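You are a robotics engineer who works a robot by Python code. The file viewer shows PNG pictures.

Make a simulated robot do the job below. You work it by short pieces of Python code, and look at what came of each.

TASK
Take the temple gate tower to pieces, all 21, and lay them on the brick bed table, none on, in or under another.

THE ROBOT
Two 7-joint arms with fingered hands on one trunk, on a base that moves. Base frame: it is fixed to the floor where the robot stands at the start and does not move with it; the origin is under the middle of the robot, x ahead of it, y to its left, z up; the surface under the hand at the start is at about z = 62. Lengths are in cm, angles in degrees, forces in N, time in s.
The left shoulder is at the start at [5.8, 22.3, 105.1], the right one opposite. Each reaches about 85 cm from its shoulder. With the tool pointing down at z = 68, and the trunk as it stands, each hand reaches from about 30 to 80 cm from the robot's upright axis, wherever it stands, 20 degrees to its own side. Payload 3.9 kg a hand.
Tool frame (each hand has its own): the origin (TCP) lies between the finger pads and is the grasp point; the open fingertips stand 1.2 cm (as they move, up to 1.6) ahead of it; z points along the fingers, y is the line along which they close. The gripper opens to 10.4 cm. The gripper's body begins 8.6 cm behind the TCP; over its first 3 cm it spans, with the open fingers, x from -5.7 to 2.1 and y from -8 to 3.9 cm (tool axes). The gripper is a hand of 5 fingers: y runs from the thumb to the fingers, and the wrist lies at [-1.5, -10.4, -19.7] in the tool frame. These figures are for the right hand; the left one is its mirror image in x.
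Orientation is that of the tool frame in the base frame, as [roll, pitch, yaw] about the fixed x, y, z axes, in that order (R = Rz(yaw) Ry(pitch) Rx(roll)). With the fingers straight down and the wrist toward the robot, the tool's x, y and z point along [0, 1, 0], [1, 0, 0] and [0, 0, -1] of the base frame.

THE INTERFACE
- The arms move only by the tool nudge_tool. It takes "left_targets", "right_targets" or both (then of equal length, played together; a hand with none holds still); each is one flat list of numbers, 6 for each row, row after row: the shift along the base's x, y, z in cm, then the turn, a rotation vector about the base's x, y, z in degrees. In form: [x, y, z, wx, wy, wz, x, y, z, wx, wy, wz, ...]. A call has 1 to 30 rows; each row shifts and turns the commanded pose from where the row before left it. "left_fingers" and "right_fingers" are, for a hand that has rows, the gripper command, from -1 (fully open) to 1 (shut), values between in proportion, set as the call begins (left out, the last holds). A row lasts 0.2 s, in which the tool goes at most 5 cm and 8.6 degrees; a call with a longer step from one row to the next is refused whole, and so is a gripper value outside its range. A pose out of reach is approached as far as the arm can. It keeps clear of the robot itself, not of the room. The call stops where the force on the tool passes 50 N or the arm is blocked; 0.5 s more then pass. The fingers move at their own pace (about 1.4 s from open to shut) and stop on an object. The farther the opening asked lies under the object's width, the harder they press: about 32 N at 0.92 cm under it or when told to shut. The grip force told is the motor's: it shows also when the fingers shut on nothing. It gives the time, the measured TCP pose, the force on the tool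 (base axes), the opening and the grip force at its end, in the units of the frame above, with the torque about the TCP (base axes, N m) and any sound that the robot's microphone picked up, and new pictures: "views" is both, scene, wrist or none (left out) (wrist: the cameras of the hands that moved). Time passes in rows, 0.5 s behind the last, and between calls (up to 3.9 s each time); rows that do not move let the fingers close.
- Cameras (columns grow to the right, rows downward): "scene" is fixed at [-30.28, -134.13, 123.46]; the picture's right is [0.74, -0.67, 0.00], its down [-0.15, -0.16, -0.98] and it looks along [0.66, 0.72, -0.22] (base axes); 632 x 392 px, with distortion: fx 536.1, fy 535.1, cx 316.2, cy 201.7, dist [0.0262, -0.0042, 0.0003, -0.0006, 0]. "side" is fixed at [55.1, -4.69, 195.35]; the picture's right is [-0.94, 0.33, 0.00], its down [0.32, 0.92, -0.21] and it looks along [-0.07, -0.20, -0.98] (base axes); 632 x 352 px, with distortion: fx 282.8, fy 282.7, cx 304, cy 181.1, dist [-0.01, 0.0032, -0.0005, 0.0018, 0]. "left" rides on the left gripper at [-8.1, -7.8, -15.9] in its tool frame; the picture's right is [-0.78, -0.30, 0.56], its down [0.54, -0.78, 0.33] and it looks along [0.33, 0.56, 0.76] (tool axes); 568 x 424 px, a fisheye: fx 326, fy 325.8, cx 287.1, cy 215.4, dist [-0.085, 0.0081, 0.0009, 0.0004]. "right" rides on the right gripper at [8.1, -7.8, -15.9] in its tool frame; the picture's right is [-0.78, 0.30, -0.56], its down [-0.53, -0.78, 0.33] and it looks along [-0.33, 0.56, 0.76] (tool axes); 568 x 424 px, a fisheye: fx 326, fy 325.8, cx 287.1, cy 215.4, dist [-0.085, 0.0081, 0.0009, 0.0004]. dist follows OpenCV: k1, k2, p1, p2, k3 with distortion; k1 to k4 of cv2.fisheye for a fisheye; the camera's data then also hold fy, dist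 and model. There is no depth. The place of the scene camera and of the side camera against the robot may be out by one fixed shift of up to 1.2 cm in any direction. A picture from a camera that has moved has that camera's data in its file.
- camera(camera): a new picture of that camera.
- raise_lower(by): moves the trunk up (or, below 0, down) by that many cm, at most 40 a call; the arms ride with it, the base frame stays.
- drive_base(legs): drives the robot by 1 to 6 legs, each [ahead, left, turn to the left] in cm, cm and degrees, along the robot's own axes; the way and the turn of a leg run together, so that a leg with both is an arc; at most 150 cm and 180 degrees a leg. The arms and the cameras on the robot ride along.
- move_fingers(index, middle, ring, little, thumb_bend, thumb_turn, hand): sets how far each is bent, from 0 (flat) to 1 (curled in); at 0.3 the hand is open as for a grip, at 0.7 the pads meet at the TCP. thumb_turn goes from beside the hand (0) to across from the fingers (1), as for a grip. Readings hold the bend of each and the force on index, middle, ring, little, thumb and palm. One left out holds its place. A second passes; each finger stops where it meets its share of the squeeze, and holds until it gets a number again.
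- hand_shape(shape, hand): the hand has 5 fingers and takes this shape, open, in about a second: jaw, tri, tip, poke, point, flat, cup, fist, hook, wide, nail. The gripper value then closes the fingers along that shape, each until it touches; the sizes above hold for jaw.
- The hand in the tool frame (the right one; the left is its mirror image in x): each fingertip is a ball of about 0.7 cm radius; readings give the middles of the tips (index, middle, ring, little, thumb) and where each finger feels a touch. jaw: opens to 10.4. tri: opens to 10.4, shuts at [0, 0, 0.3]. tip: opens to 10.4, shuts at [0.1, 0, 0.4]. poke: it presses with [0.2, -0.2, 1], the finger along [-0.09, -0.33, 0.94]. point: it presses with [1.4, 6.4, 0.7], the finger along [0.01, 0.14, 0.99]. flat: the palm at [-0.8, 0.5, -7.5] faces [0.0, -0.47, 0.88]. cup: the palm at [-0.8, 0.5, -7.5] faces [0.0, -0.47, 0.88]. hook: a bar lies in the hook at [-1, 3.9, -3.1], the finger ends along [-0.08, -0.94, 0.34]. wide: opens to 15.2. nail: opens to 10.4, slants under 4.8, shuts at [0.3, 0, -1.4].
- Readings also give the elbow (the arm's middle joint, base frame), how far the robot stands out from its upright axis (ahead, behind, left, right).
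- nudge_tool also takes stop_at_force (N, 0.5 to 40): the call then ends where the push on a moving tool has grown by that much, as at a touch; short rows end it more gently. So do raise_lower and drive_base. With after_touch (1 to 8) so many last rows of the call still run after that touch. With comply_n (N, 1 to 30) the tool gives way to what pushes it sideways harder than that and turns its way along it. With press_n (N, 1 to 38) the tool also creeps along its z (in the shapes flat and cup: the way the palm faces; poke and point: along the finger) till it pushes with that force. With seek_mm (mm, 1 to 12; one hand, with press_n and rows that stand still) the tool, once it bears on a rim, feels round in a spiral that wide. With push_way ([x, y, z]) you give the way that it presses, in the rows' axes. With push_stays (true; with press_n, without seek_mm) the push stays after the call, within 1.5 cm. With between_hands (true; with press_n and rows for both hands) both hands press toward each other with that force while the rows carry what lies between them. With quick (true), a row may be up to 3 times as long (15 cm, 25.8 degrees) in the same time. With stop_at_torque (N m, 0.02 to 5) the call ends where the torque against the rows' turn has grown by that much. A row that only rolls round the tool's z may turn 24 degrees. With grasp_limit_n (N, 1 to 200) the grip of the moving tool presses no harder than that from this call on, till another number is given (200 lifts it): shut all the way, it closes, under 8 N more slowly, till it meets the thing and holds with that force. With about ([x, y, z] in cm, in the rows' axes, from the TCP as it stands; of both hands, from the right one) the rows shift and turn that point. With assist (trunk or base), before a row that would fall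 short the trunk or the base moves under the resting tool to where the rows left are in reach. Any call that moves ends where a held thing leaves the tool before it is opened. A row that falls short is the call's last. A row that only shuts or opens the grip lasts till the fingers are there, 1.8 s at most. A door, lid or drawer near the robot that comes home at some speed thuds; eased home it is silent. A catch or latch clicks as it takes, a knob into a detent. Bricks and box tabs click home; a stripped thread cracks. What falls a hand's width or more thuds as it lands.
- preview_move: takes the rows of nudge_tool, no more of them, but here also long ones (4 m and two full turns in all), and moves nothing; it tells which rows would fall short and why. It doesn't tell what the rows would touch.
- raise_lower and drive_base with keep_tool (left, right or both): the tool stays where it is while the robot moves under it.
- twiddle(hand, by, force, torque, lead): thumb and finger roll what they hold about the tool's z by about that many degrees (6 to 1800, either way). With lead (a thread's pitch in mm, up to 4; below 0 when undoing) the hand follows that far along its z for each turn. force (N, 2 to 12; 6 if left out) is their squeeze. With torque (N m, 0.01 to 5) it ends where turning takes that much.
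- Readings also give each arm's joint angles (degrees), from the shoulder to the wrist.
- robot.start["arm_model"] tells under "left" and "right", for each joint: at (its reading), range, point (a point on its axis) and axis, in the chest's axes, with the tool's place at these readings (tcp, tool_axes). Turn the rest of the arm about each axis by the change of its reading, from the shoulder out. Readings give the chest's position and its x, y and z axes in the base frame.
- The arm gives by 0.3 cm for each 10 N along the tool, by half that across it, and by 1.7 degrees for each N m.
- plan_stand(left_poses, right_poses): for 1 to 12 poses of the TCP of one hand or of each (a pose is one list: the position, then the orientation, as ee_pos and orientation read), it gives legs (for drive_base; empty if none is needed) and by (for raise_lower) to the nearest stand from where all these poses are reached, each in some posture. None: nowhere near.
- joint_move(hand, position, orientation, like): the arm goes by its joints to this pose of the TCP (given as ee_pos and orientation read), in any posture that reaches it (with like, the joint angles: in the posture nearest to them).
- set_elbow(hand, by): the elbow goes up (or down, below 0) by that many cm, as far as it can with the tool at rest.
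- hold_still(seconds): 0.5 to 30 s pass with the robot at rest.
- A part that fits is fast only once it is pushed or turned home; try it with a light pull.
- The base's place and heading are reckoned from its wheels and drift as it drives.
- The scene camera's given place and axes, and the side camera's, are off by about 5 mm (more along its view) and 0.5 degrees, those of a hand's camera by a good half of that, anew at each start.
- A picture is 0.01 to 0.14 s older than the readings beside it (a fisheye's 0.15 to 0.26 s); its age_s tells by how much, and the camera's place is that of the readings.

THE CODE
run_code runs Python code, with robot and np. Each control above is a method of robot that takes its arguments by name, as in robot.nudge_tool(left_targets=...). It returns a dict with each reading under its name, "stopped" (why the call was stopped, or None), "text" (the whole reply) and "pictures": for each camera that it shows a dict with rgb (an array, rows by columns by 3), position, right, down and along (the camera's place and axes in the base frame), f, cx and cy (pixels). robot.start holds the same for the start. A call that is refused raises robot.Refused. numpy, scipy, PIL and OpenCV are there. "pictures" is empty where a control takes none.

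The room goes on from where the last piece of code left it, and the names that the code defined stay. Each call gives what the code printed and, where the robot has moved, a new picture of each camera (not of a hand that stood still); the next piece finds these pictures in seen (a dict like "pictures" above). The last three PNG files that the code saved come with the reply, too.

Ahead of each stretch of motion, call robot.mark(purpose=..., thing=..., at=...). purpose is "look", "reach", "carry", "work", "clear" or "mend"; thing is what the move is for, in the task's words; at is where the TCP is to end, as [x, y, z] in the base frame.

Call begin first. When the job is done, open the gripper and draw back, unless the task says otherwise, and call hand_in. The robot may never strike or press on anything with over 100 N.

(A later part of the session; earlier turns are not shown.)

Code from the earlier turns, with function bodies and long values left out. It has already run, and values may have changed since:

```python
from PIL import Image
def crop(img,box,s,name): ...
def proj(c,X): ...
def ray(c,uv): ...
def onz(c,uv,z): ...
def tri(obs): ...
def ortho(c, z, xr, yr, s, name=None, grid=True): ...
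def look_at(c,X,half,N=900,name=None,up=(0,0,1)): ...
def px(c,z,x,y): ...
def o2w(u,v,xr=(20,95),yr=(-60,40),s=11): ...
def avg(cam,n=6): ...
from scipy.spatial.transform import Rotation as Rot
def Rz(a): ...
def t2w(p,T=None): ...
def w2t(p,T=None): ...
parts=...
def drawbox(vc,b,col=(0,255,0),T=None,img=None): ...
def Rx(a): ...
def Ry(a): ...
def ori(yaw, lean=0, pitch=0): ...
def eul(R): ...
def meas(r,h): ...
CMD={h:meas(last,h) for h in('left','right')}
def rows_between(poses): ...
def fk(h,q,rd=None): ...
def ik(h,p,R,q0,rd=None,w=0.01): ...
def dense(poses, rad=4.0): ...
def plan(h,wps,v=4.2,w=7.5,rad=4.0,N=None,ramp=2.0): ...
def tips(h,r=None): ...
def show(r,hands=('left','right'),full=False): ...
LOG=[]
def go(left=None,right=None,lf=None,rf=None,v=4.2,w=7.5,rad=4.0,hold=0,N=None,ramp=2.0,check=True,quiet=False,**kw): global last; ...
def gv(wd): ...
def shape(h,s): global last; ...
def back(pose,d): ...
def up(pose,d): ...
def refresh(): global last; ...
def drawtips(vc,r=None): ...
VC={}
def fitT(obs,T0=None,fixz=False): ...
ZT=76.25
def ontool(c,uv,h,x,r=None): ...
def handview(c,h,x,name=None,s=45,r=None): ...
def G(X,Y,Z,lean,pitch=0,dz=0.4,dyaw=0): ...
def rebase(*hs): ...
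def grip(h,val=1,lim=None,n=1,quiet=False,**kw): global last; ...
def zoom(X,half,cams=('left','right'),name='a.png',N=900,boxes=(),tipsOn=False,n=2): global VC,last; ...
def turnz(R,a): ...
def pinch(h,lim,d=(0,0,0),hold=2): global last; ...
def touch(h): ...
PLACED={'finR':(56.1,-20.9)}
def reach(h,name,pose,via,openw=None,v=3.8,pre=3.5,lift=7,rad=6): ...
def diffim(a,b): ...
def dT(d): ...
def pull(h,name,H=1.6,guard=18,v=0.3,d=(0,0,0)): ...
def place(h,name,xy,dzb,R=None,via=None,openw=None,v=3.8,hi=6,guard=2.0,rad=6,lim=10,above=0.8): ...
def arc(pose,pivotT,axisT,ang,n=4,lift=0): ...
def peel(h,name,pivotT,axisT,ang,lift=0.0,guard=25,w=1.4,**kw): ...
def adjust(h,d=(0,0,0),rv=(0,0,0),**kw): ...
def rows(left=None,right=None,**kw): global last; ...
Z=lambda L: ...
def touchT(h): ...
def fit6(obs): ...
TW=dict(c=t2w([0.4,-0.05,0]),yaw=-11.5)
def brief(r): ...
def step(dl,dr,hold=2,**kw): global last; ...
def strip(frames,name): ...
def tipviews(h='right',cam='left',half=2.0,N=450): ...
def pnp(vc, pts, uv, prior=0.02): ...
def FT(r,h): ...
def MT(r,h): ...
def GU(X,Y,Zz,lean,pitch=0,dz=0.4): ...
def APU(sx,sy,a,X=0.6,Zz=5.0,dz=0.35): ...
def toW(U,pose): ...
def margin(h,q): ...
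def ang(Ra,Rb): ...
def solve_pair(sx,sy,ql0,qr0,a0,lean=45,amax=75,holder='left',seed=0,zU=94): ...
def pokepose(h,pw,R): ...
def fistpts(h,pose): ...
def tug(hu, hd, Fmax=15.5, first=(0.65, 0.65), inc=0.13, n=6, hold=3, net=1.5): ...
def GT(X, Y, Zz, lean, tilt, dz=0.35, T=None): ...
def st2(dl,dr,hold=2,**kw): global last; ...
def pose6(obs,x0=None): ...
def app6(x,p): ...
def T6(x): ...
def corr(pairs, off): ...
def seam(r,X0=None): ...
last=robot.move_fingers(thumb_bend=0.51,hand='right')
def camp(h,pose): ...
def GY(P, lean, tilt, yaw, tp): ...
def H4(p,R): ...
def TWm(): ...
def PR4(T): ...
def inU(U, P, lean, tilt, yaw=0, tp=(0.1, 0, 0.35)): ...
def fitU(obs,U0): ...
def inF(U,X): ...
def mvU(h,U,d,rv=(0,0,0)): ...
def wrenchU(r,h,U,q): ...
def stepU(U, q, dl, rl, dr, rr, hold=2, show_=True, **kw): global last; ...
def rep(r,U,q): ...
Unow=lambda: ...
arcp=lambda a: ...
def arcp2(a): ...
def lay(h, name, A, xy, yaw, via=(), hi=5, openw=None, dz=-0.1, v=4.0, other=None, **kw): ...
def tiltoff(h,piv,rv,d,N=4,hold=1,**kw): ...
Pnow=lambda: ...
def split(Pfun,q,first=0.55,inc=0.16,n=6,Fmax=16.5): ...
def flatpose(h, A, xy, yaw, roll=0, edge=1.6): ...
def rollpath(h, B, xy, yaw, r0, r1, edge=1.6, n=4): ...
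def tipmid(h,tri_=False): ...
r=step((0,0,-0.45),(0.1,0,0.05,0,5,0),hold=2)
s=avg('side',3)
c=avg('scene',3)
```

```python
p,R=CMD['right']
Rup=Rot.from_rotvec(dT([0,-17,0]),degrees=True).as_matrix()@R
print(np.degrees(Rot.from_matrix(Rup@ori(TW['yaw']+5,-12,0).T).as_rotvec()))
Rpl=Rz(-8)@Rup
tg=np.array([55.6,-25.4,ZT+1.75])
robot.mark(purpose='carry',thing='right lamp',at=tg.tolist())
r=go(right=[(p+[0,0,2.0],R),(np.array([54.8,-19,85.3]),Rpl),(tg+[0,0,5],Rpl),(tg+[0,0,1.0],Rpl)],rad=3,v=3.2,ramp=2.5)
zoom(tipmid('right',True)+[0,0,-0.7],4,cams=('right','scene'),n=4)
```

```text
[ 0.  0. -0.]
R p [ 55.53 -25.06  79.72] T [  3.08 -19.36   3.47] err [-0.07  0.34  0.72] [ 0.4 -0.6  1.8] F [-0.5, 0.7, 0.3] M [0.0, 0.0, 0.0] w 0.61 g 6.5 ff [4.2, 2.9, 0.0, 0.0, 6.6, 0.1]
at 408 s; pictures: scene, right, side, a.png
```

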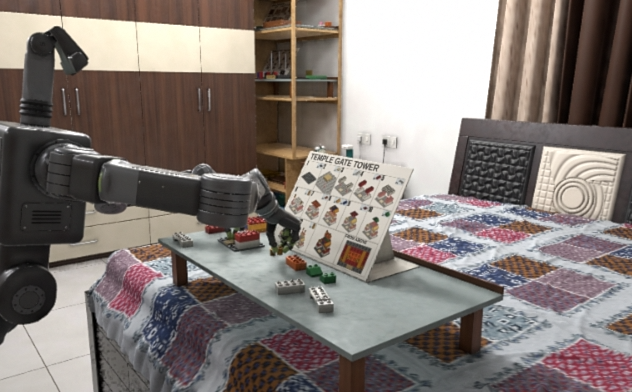

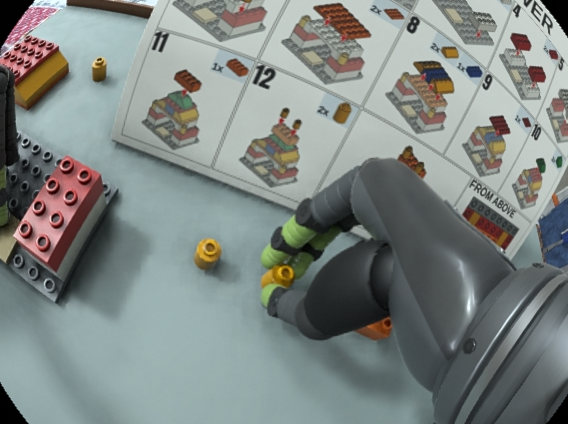

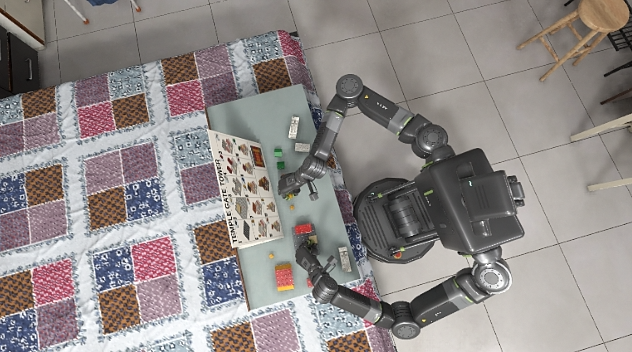

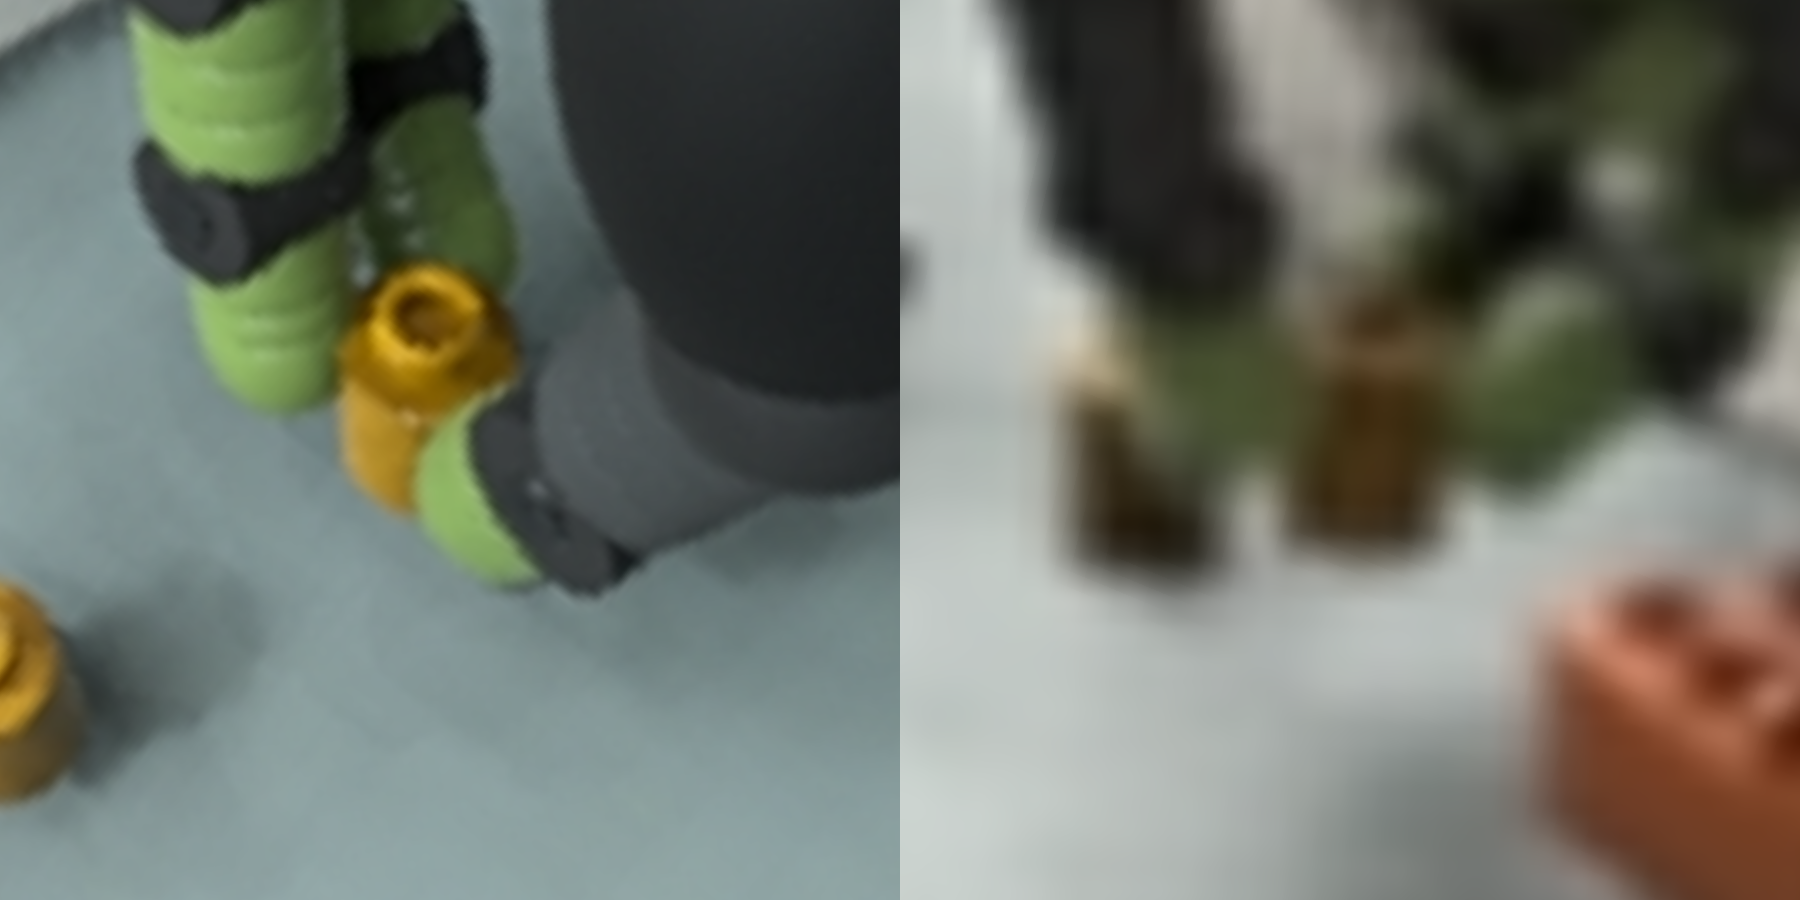

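```python
p,R=CMD['right']
R2=Rot.from_rotvec(dT([0,-3,0]),degrees=True).as_matrix()@R
r=go(right=[(p+[0,0,-1.1],R2)],N=3,quiet=True)
print(r['right_ee_pos'],r['right_wrist_force'])
r=go(right=[(CMD['right'][0]+[0,0,-1.3],R2)],v=0.2,ramp=0.5,stop_at_force=1.5,quiet=True,check=False)
print(r['right_ee_pos'],r['right_wrist_force'],r['stopped'])
zoom(tipmid('right',True)+[0,0,-0.7],4,cams=('right','scene'),n=4)
```

```text
[55.52, -25.25, 78.63] [-0.3, 0.1, -0.1]
STOPPED: stopped in row 5 (right hand): the force on the tool changed by as much as was asked; the commanded pose now lies on the row's line, as far along as the tool got
R p [ 55.56 -25.07  78.21] T [  3.11 -19.37   1.96] err [0. 0. 0.] [0. 0. 0.] F [-0.2, -0.4, 0.7] M [0.03, -0.01, 0.03] w 0.74 g 5.2 ff [3.4, 1.9, 0.0, 0.1, 5.0, 0.0]
[55.56, -25.07, 78.21] [-0.2, -0.4, 0.7] stopped in row 5 (right hand): the force on the tool changed by as much as was asked; the commanded pose now lies on the row's line, as far along as the tool got
at 410 s; pictures: scene, right, side, a.png
```

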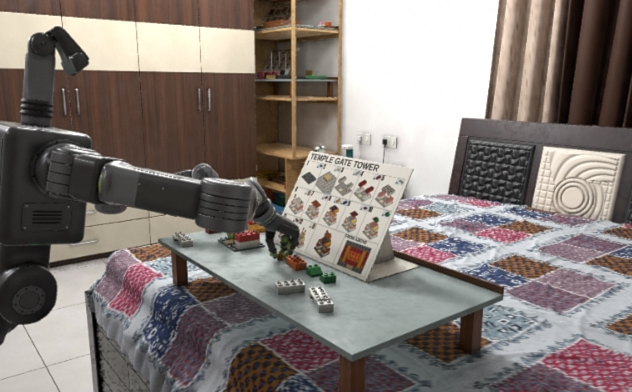

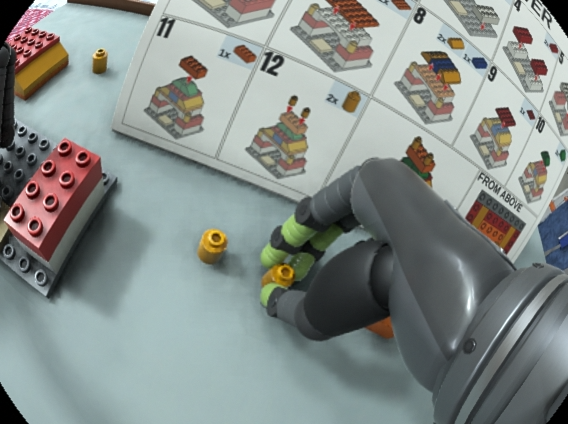

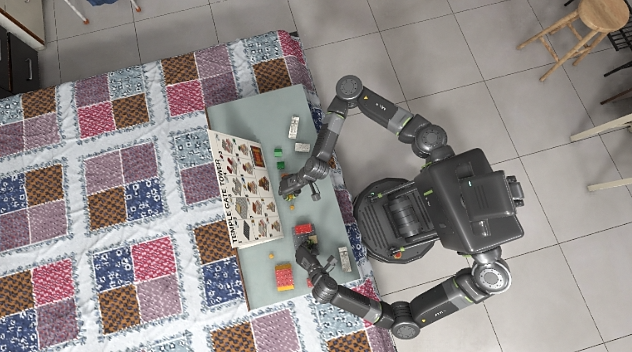

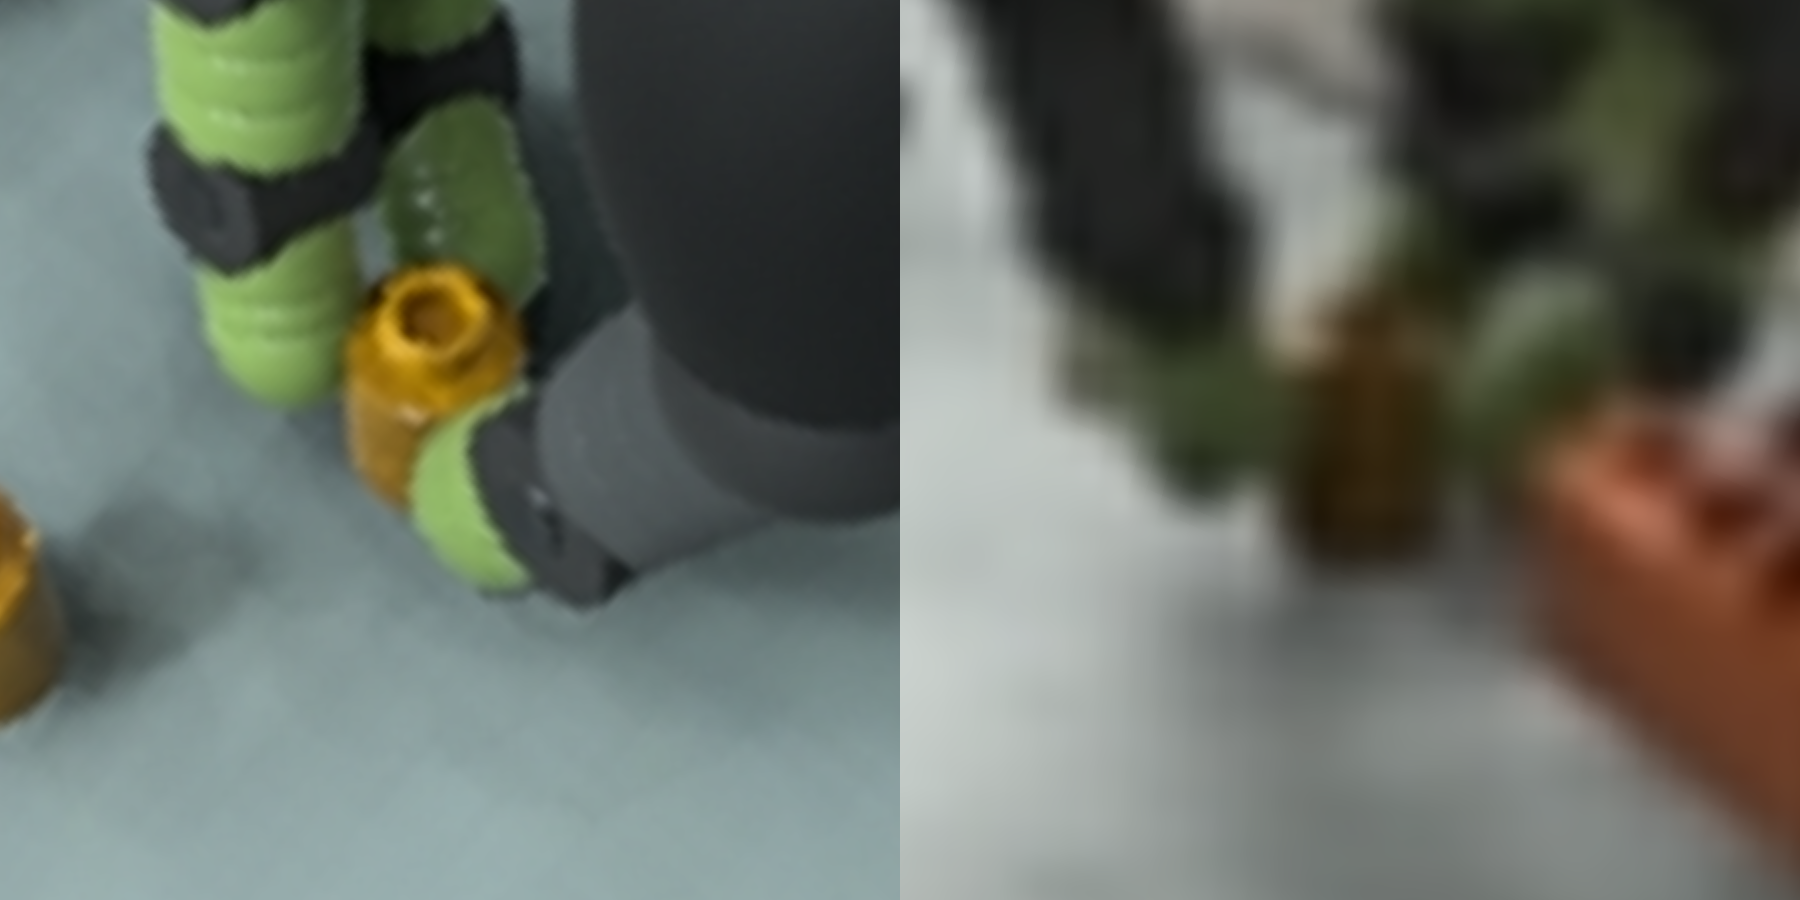

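```python
PLACED['right lamp']=(55.5,-25.1)
robot.mark(purpose='clear',thing='right lamp',at=(CMD['right'][0]+[0,0,5]).tolist())
grip('right',gv(3.4),quiet=True)
p,R=CMD['right']
Pg=GY((0,-3.85,3.9),-25,0,0,(0.1,0,0.35))
pre=(Pg[0]-3.8*Pg[1][:,2],Pg[1])
print(np.linalg.norm(camp('right',Pg)-camp('left',CMD['left'])),np.linalg.norm(camp('right',pre)-camp('left',CMD['left'])))
robot.mark(purpose='reach',thing='right pillar (red and white bricks)',at=Pg[0].tolist())
r=go(right=[(p+[0,0,5.5],R),pre],rad=4,v=3.8)
shape('right','tip')
zoom(t2w([0,-4.8,3]),7,boxes=())
print([k for k in parts])
```

```text
10.378885098785736 13.060847480265762
R p [ 54.88 -11.26  83.89] T [ 0.07 -5.88  7.64] err [ 0.04 -0.19  0.02] [-0.2 -0.3 -0.2] F [-0.4, 1.2, 0.5] M [-0.02, 0.01, 0.01] w 3.43 g 0.0 ff [0.1, 0.0, 0.0, 0.0, 0.0, 0.0]
right tip [[0.13, 5.84, 0.15], [-0.95, -0.41, -4.31], [-2.51, -0.74, -5.44], [-3.76, -0.9, -6.24], [0.02, -5.9, 0.13]] [0.31, 0.91, 0.95, 0.96, 0.34, 0.98] 9.16
['base', 'tile', 'wL', 'wR', 'rL', 'rR', 'arch', 'lampL', 'lampR', 'oplate', 'blue', 'rplate', 'green', 'orange', 'finL', 'finR']
at 417 s; pictures: scene, right, side, a.png
```

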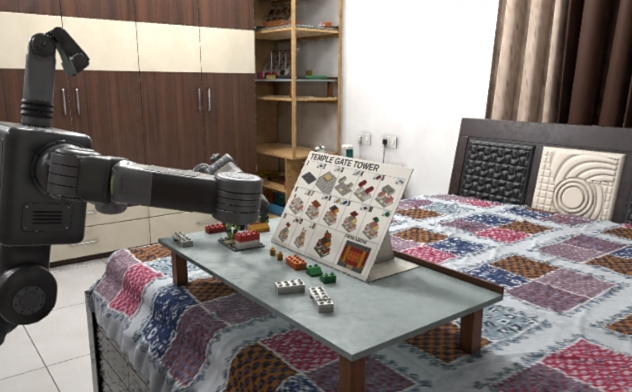

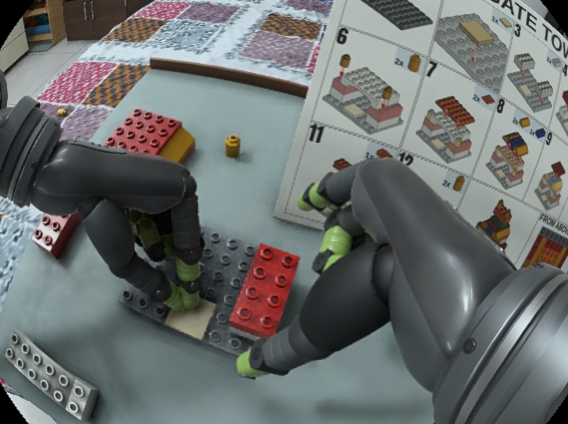

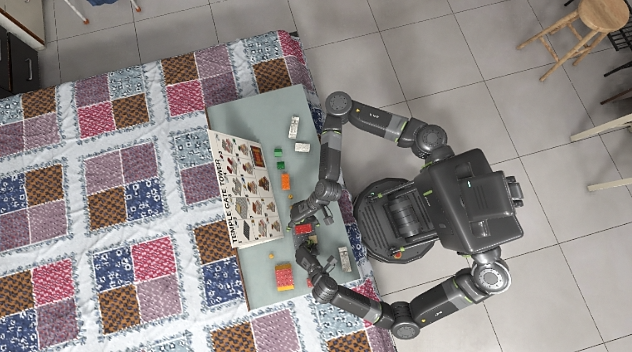

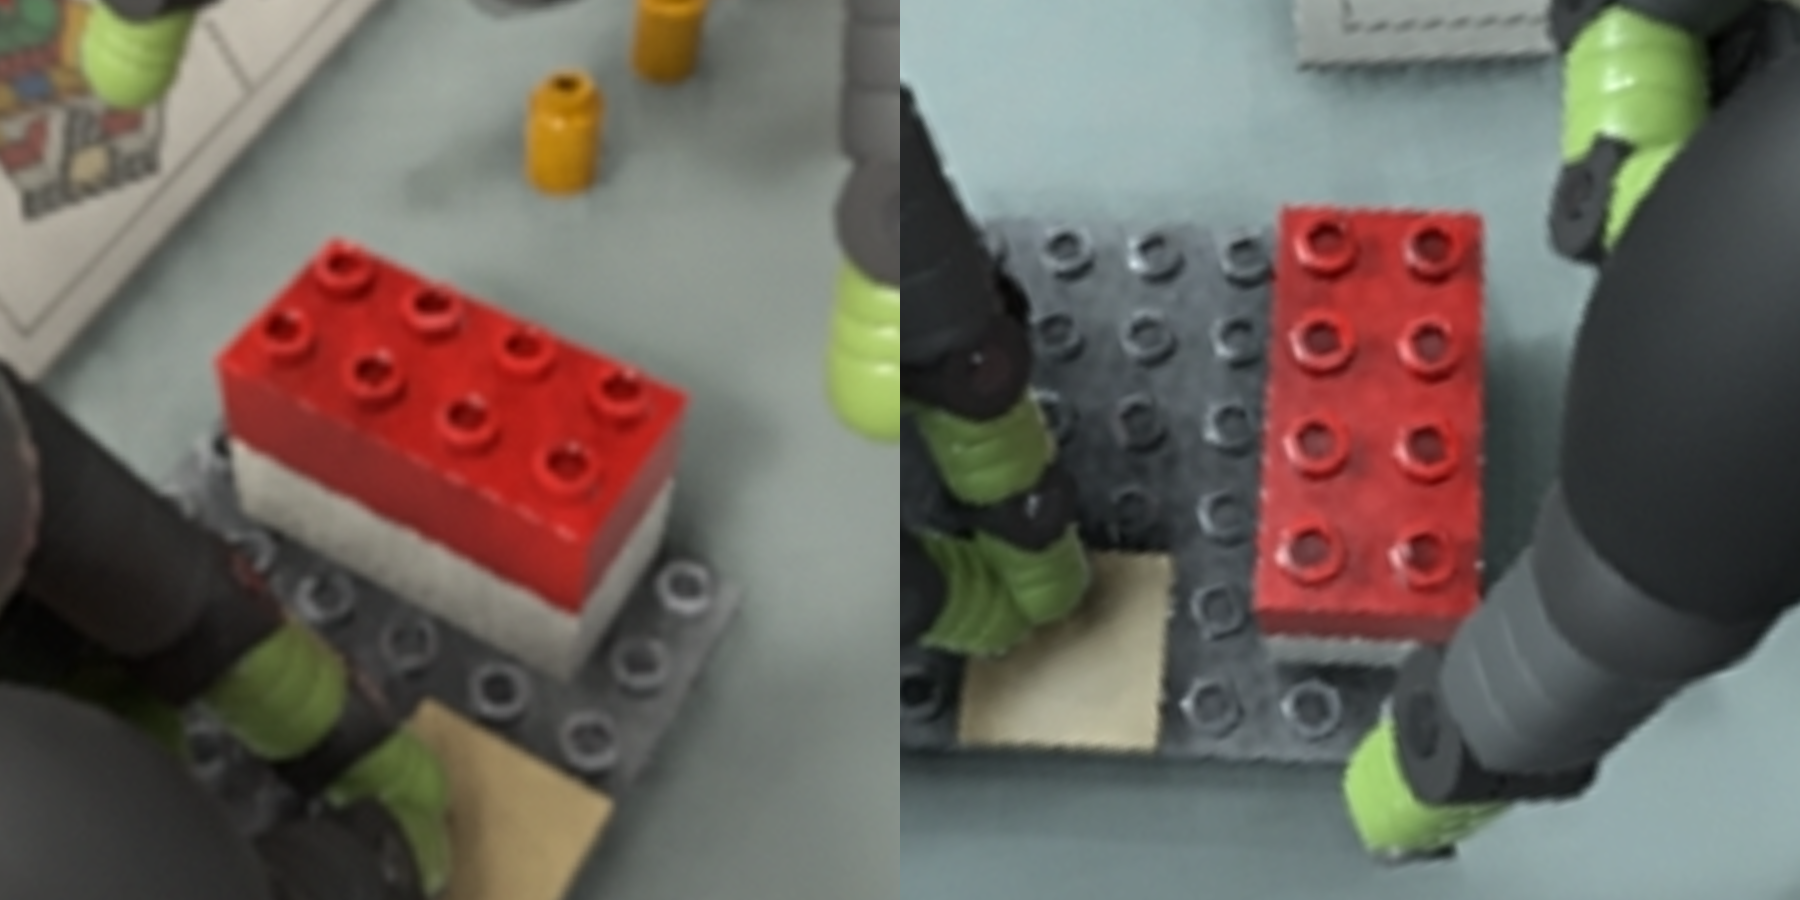

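```python
L,Rr_=VC['left'],VC['right']
obs=[(L,(3.2,-3.2,4.48),(217,359)),(L,(3.2,-6.4,4.48),(334,237)),(L,(-3.2,-6.4,4.48),(688,396)),(L,(-3.2,-3.2,4.48),(586,542)),(L,(-3.2,-3.2,2.56),(578,616)),(L,(-3.2,-3.2,.64),(570,682)),(L,(-4.8,-1.6,1.28),(613,802)),(L,(-1.6,-1.6,1.28),(428,700)),
(Rr_,(3.2,-3.2,4.48),(381,208)),(Rr_,(3.2,-6.4,4.48),(581,213)),(Rr_,(-3.2,-3.2,4.48),(353,608)),(Rr_,(-3.2,-6.4,4.48),(581,612)),(Rr_,(-3.2,-3.2,2.56),(360,635)),(Rr_,(-4.8,-1.6,1.28),(257,750)),(Rr_,(-1.6,-1.6,1.28),(271,556)),(Rr_,(-4.8,1.6,1.28),(57,742))]
U=fitU(obs,TWm()); 
UL=fitU(obs[:8],TWm()); UR=fitU(obs[8:],TWm())
print(tri([(L,np.array((217,359))),(Rr_,np.array((381,208)))]), w2t(tri([(L,np.array((586,542))),(Rr_,np.array((353,608)))])[0]))
print(w2t(tips('left'))[[0,4]], FT(last,'left'))
```

```text
d [ 0.22 -0.33 -0.23  0.3   0.55  0.26] rms 4.1
  d [ 0.1  -0.22 -0.07  0.48  0.48  0.28] rms 2.6
  d [ 0.28 -0.31 -0.26  0.54  0.84  0.48] rms 1.5
(array([58.63, -9.59, 80.45]), [array([-2.2, -1.4]), array([0.3, 2.5])]) [-2.94 -3.56  4.3 ]
[[-2.4  -0.06  2.53]
 [-2.67  0.6   2.43]] [-0.59 -1.83  2.3 ]
at 417 s; pictures: none, as the robot has not moved
```

```python
for r in LOG[-7:]+[last]:
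    print(r['t'],r['left_ee_pos'],r['left_orientation'],r['left_wrist_force'],r['left_fingertips'][0],r['left_fingertips'][4],r['left_finger forces'],r['left_gripper_force'])
print(CMD['left'][0])
```

```text
404.7 [53.53, -4.85, 79.0] [-180.0, 35.0, 45.5] [-0.6, 0.1, 6.3] [-0.18, 0.15, 0.37] [0.2, -0.63, 0.11] [0.1, 0.0, 0.0, 0.0, 0.0, 0.0] 19.7
405.4 [53.57, -4.77, 78.94] [179.8, 35.0, 45.5] [-0.7, 1.3, 11.9] [-0.18, 0.15, 0.37] [0.11, -0.64, 0.18] [0.1, 0.0, 0.0, 0.0, 0.0, 0.1] 20.0
407.8 [53.57, -4.78, 78.94] [179.9, 35.0, 45.6] [-0.7, 1.8, 12.5] [-0.18, 0.15, 0.37] [0.11, -0.64, 0.18] [0.1, 0.0, 0.0, 0.0, 0.1, 0.0] 20.3
408.8 [53.57, -4.79, 78.94] [179.9, 35.0, 45.6] [0.4, 2.3, 12.2] [-0.18, 0.15, 0.37] [0.11, -0.64, 0.18] [0.0, 0.0, 0.0, 0.0, 0.0, 0.0] 20.1
410.4 [53.57, -4.78, 79.0] [179.9, 35.0, 45.6] [-0.5, -1.1, 2.7] [-0.18, 0.15, 0.37] [0.34, -0.48, 0.19] [0.0, 0.0, 0.0, 0.0, 0.0, 0.0] 20.4
412.0 [53.57, -4.76, 78.99] [179.9, 35.0, 45.6] [-0.2, -0.2, 3.6] [-0.18, 0.15, 0.37] [0.2, -0.44, 0.23] [0.1, 0.0, 0.0, 0.1, 0.1, 0.0] 19.6
413.8 [53.59, -4.74, 78.99] [179.9, 35.0, 45.6] [-0.9, -0.4, 3.4] [-0.18, 0.15, 0.37] [0.2, -0.44, 0.23] [0.0, 0.0, 0.0, 0.1, 0.1, 0.1] 19.9
414.7 [53.59, -4.74, 78.98] [179.9, 35.0, 45.6] [-0.9, -1.7, 2.3] [-0.18, 0.15, 0.37] [0.2, -0.44, 0.23] [0.1, 0.0, 0.0, 0.0, 0.0, 0.0] 19.8
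[53.42 -4.9  78.27]
at 417 s; pictures: none, as the robot has not moved
```

```python
TW['c']=t2w([0.2,-0.28,0]); TW['yaw']+=0.3
CMD['left']=meas(last,'left')
Pg=GY((0,-3.8,3.45),-25,0,0,(0.1,0,0.3))
pl,Rl=CMD['left']
robot.mark(purpose='reach',thing='right red brick',at=Pg[0].tolist())
r=go(left=[(pl+dT([0.2,-0.15,0.25]),Rl),(pl+dT([0.65,-0.6,0.2]),Rl),(pl+dT([0.65,-0.6,-0.5]),Rl)],right=[Pg],rf=gv(8.6),rad=0.2,N=6,hold=1)
print(w2t(tips('right'))[[0,4]].round(2),w2t(tips('left'))[[0,4]].round(2),FT(r,'left'),MT(r,'left'))
zoom(t2w([-1,-3,3]),7)
```

```text
L p [54.31 -5.37 79.05] T [-1.7   0.12  2.8 ] err [0.18 0.07 0.57] [-0.2 -0.2 -0. ] F [0.4, 2.5, 9.3] M [0.12, 0.03, -0.03] w 0.0 g 19.8 ff [0.1, 0.1, 0.1, 0.0, 0.0, 0.0]
R p [55.37 -9.87 79.78] T [ 0.09 -4.14  3.53] err [ 0.07 -0.14 -0.15] [-0.2 -0.2  0.2] F [-0.2, -0.2, -0.2] M [0.0, 0.01, 0.0] w 8.59 g 0.1 ff [0.0, 0.3, 0.0, 0.1, 0.0, 0.0]
[[ 5.1  -3.94  3.17]
 [-5.03 -4.07  3.22]] [[-1.79 -0.27  2.6 ]
 [-2.05  0.39  2.49]] [-0.02  2.53  9.3 ] [11.33  4.96 -3.  ]
at 420 s; pictures: scene, right, left, side, a.png
```

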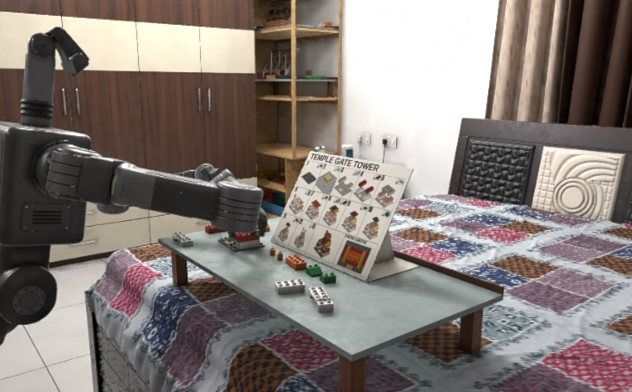

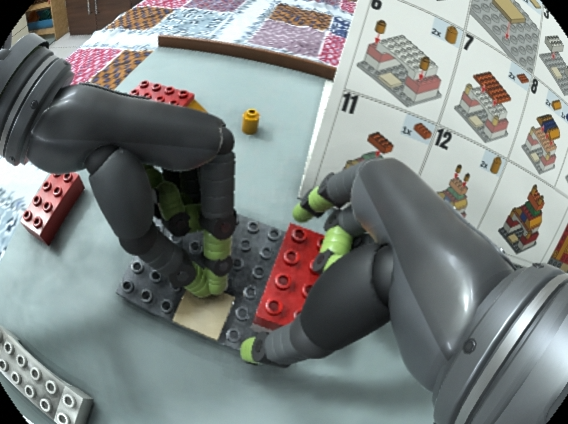

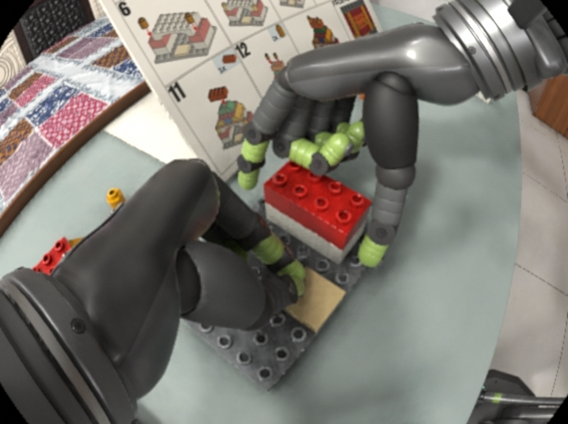

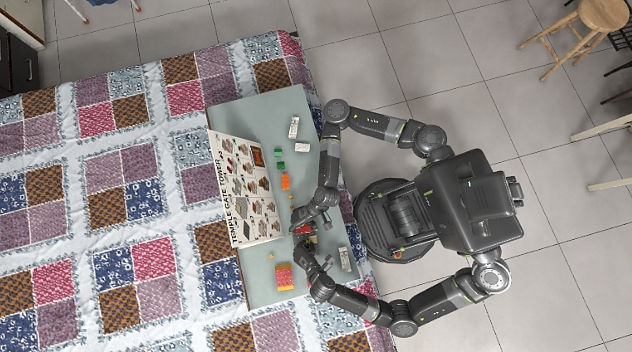

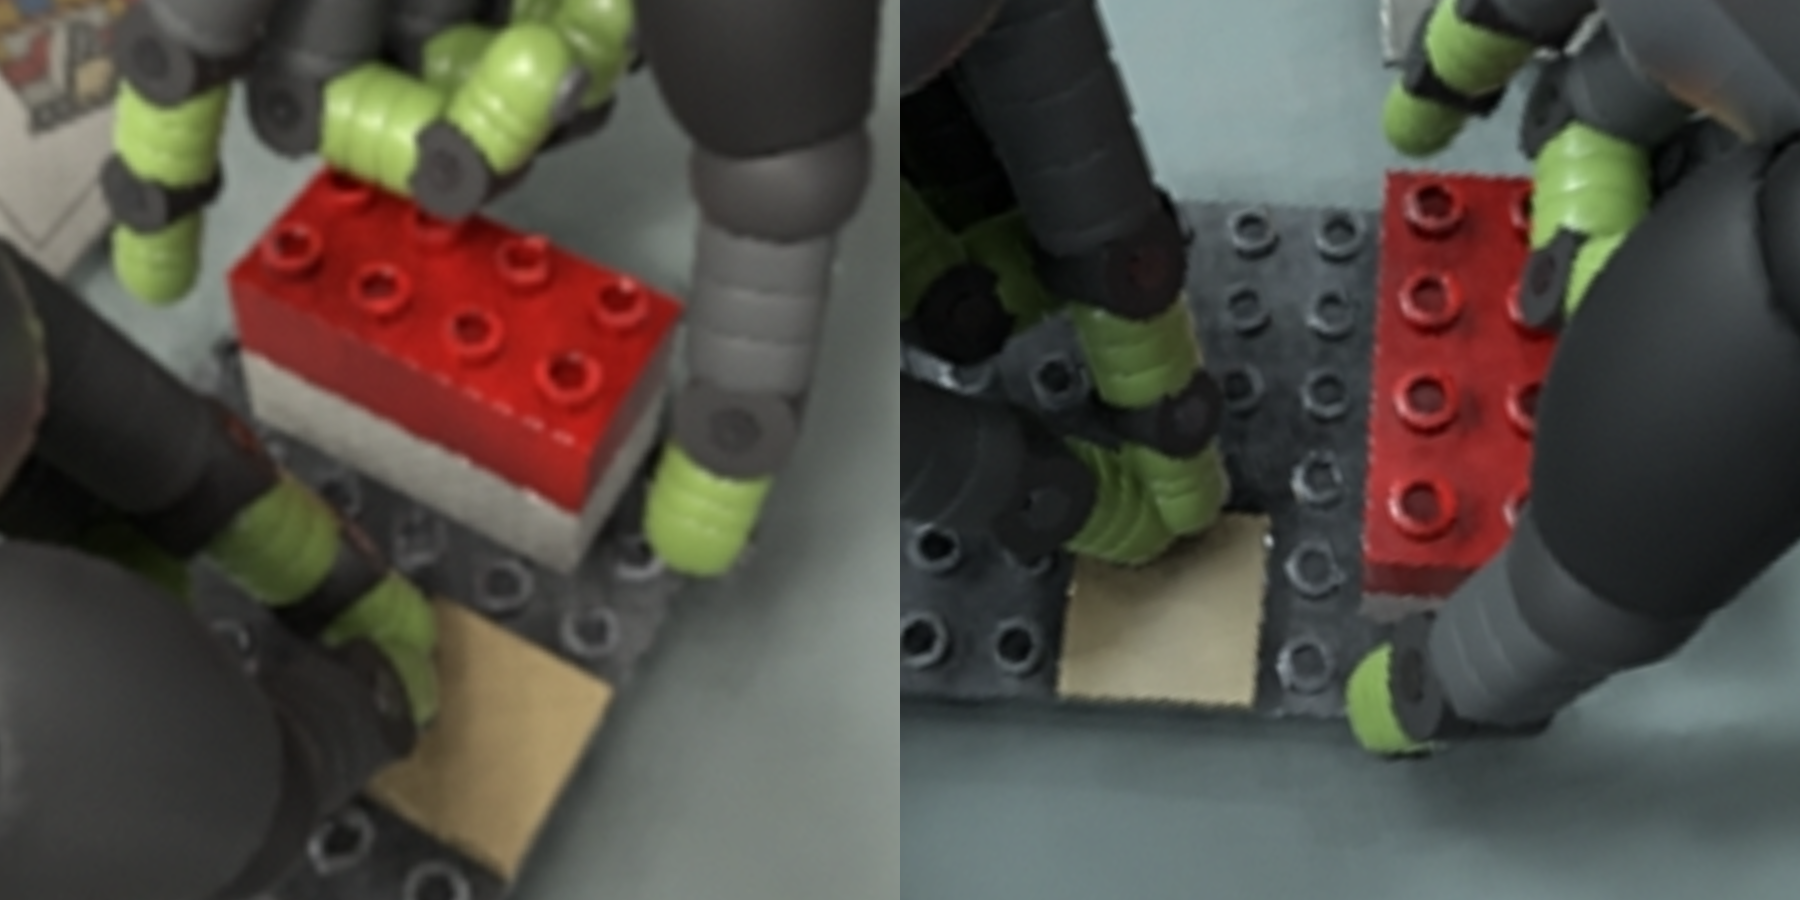

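```python
robot.mark(purpose='work',thing='right red brick',at=(CMD['right'][0]+[0,0,1.5]).tolist())
r=st2((0,0.05,-0.7),(0,0.2,0.12),hold=3,right_fingers=1.0,grasp_limit_n=200)
print(r['right_grip_width'],touchT('right'))
zoom(t2w([-1,-3,3]),7)
```

```text
t 421.0   | L F [-4.3  2.5 20. ] M [11. 16.  0.] ff [0.0, 0.0, 0.1, 0.0, 0.1] | R F [ 0.4 -0.2  0.1] M [2. 1. 0.] ff 1.5 0.9
      Li [-1.82 -0.19  2.54] Lm [0.46 3.78 6.99] Lt [-2.1   0.49  2.51] Ri [ 3.59 -3.66  3.36] Rt [-3.94 -3.74  3.46]
6.22 [array([ 3.01, -3.67,  3.42]), None, None, None, array([-3.33, -3.75,  3.48])]
at 421 s; pictures: scene, right, side, a.png
```

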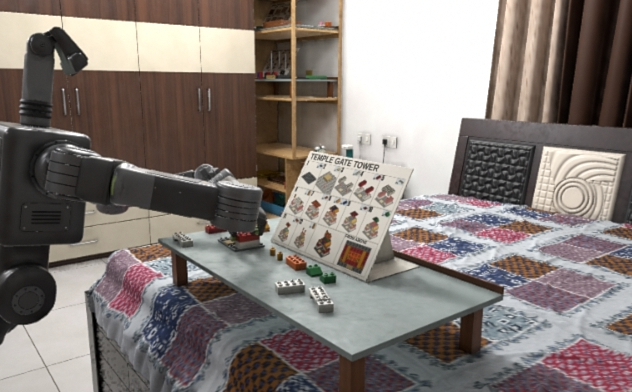

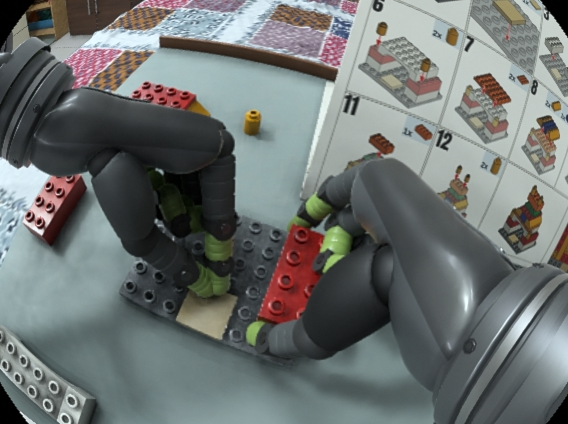

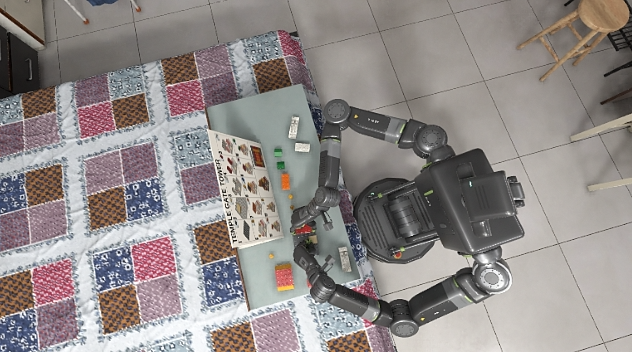

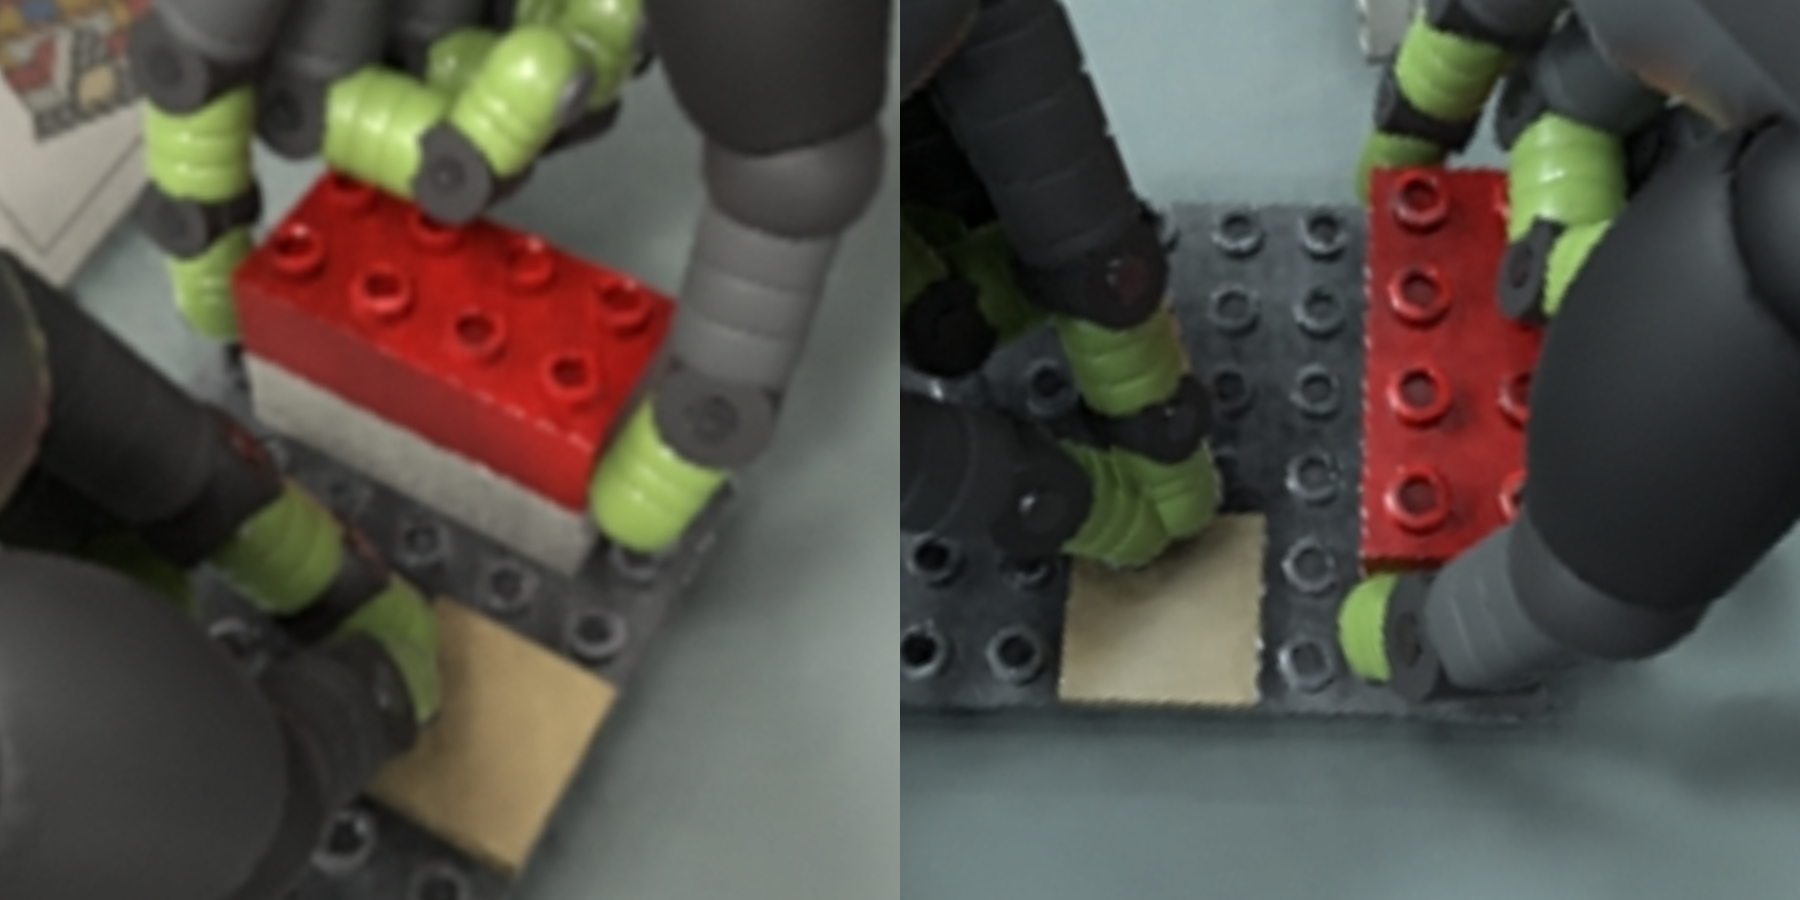

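```python
r=st2((-0.15,0.05,-0.45),(-0.1,0,0),hold=2)
print(r['right_grip_width'],r['right_gripper_force'],touchT('right'))
r=st2((0,0,0),(0,0,0.5),hold=1)
print(r['right_grip_width'],r['right_gripper_force'],touchT('right'))
```

```text
t 422.6   | L F [-3.3  5.  26.6] M [12. 16.  0.] ff [0.0, 0.0, 0.0, 0.0, 0.0] | R F [ 0.5 -0.6 -0.2] M [-1.  3. -5.] ff 29.2 30.5
      Li [-1.81 -0.2   2.51] Lm [0.44 3.79 6.97] Lt [-2.09  0.48  2.48] Ri [ 3.35 -3.65  3.22] Rt [-3.71 -3.71  3.3 ]
4.98 32.3 [array([ 3.06, -3.64,  3.28]), None, None, None, array([-3.38, -3.65,  3.35])]
t 423.2   | L F [-3.9  4.  27.6] M [16. 14.  0.] ff [0.1, 0.0, 0.1, 0.1, 0.0] | R F [ -0.7  -1.2 -10.6] M [ 1. 12. -3.] ff 29.4 29.9
      Li [-1.65 -0.36  2.32] Lm [0.6  3.62 6.78] Lt [-1.93  0.32  2.29] Ri [ 3.55 -3.75  3.33] Rt [-3.64 -3.82  3.46]
4.87 32.3 [array([ 3.22, -3.68,  3.37]), None, None, None, array([-3.28, -3.85,  3.45])]
at 423 s; pictures: scene, right, side
```

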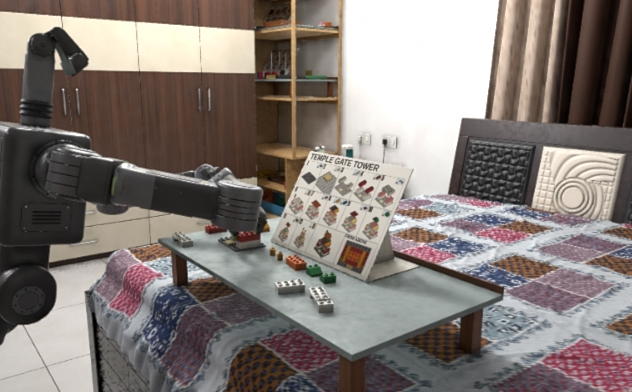

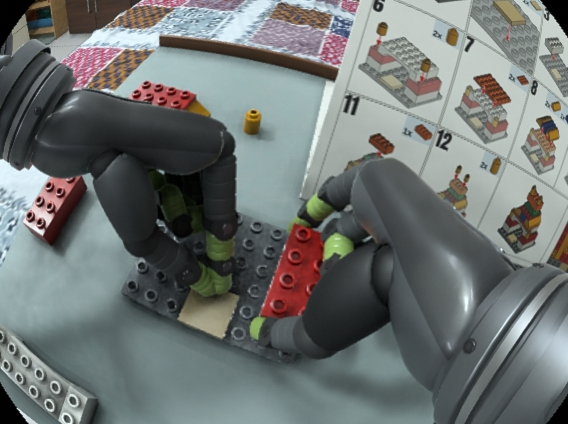

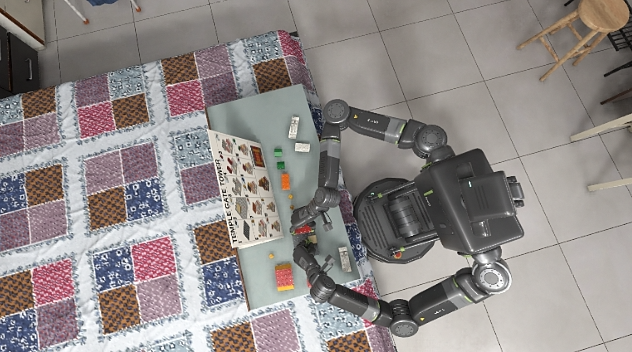

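```python
r=st2((0,0,0),(0,0.03,0.17),hold=1)
print(r['right_grip_width'],r['right_gripper_force'],touchT('right'))
zoom(t2w([-1,-3,3]),7)
```

```text
t 423.7 pop  | L F [-2.4  5.2 27.2] M [13. 12. -2.] ff [0.0, 0.1, 0.1, 0.0, 0.0] | R F [  0.1  -2.8 -13.7] M [ 3. 11. -6.] ff 30.2 29.2
      Li [-1.64 -0.36  2.33] Lm [0.61 3.62 6.79] Lt [-1.95  0.36  2.41] Ri [ 3.64 -3.78  3.61] Rt [-3.59 -3.95  3.61]
4.86 32.2 [array([ 3.19, -3.79,  3.7 ]), None, None, None, array([-3.17, -4.01,  3.56])]
at 424 s; pictures: scene, side, a.png
```

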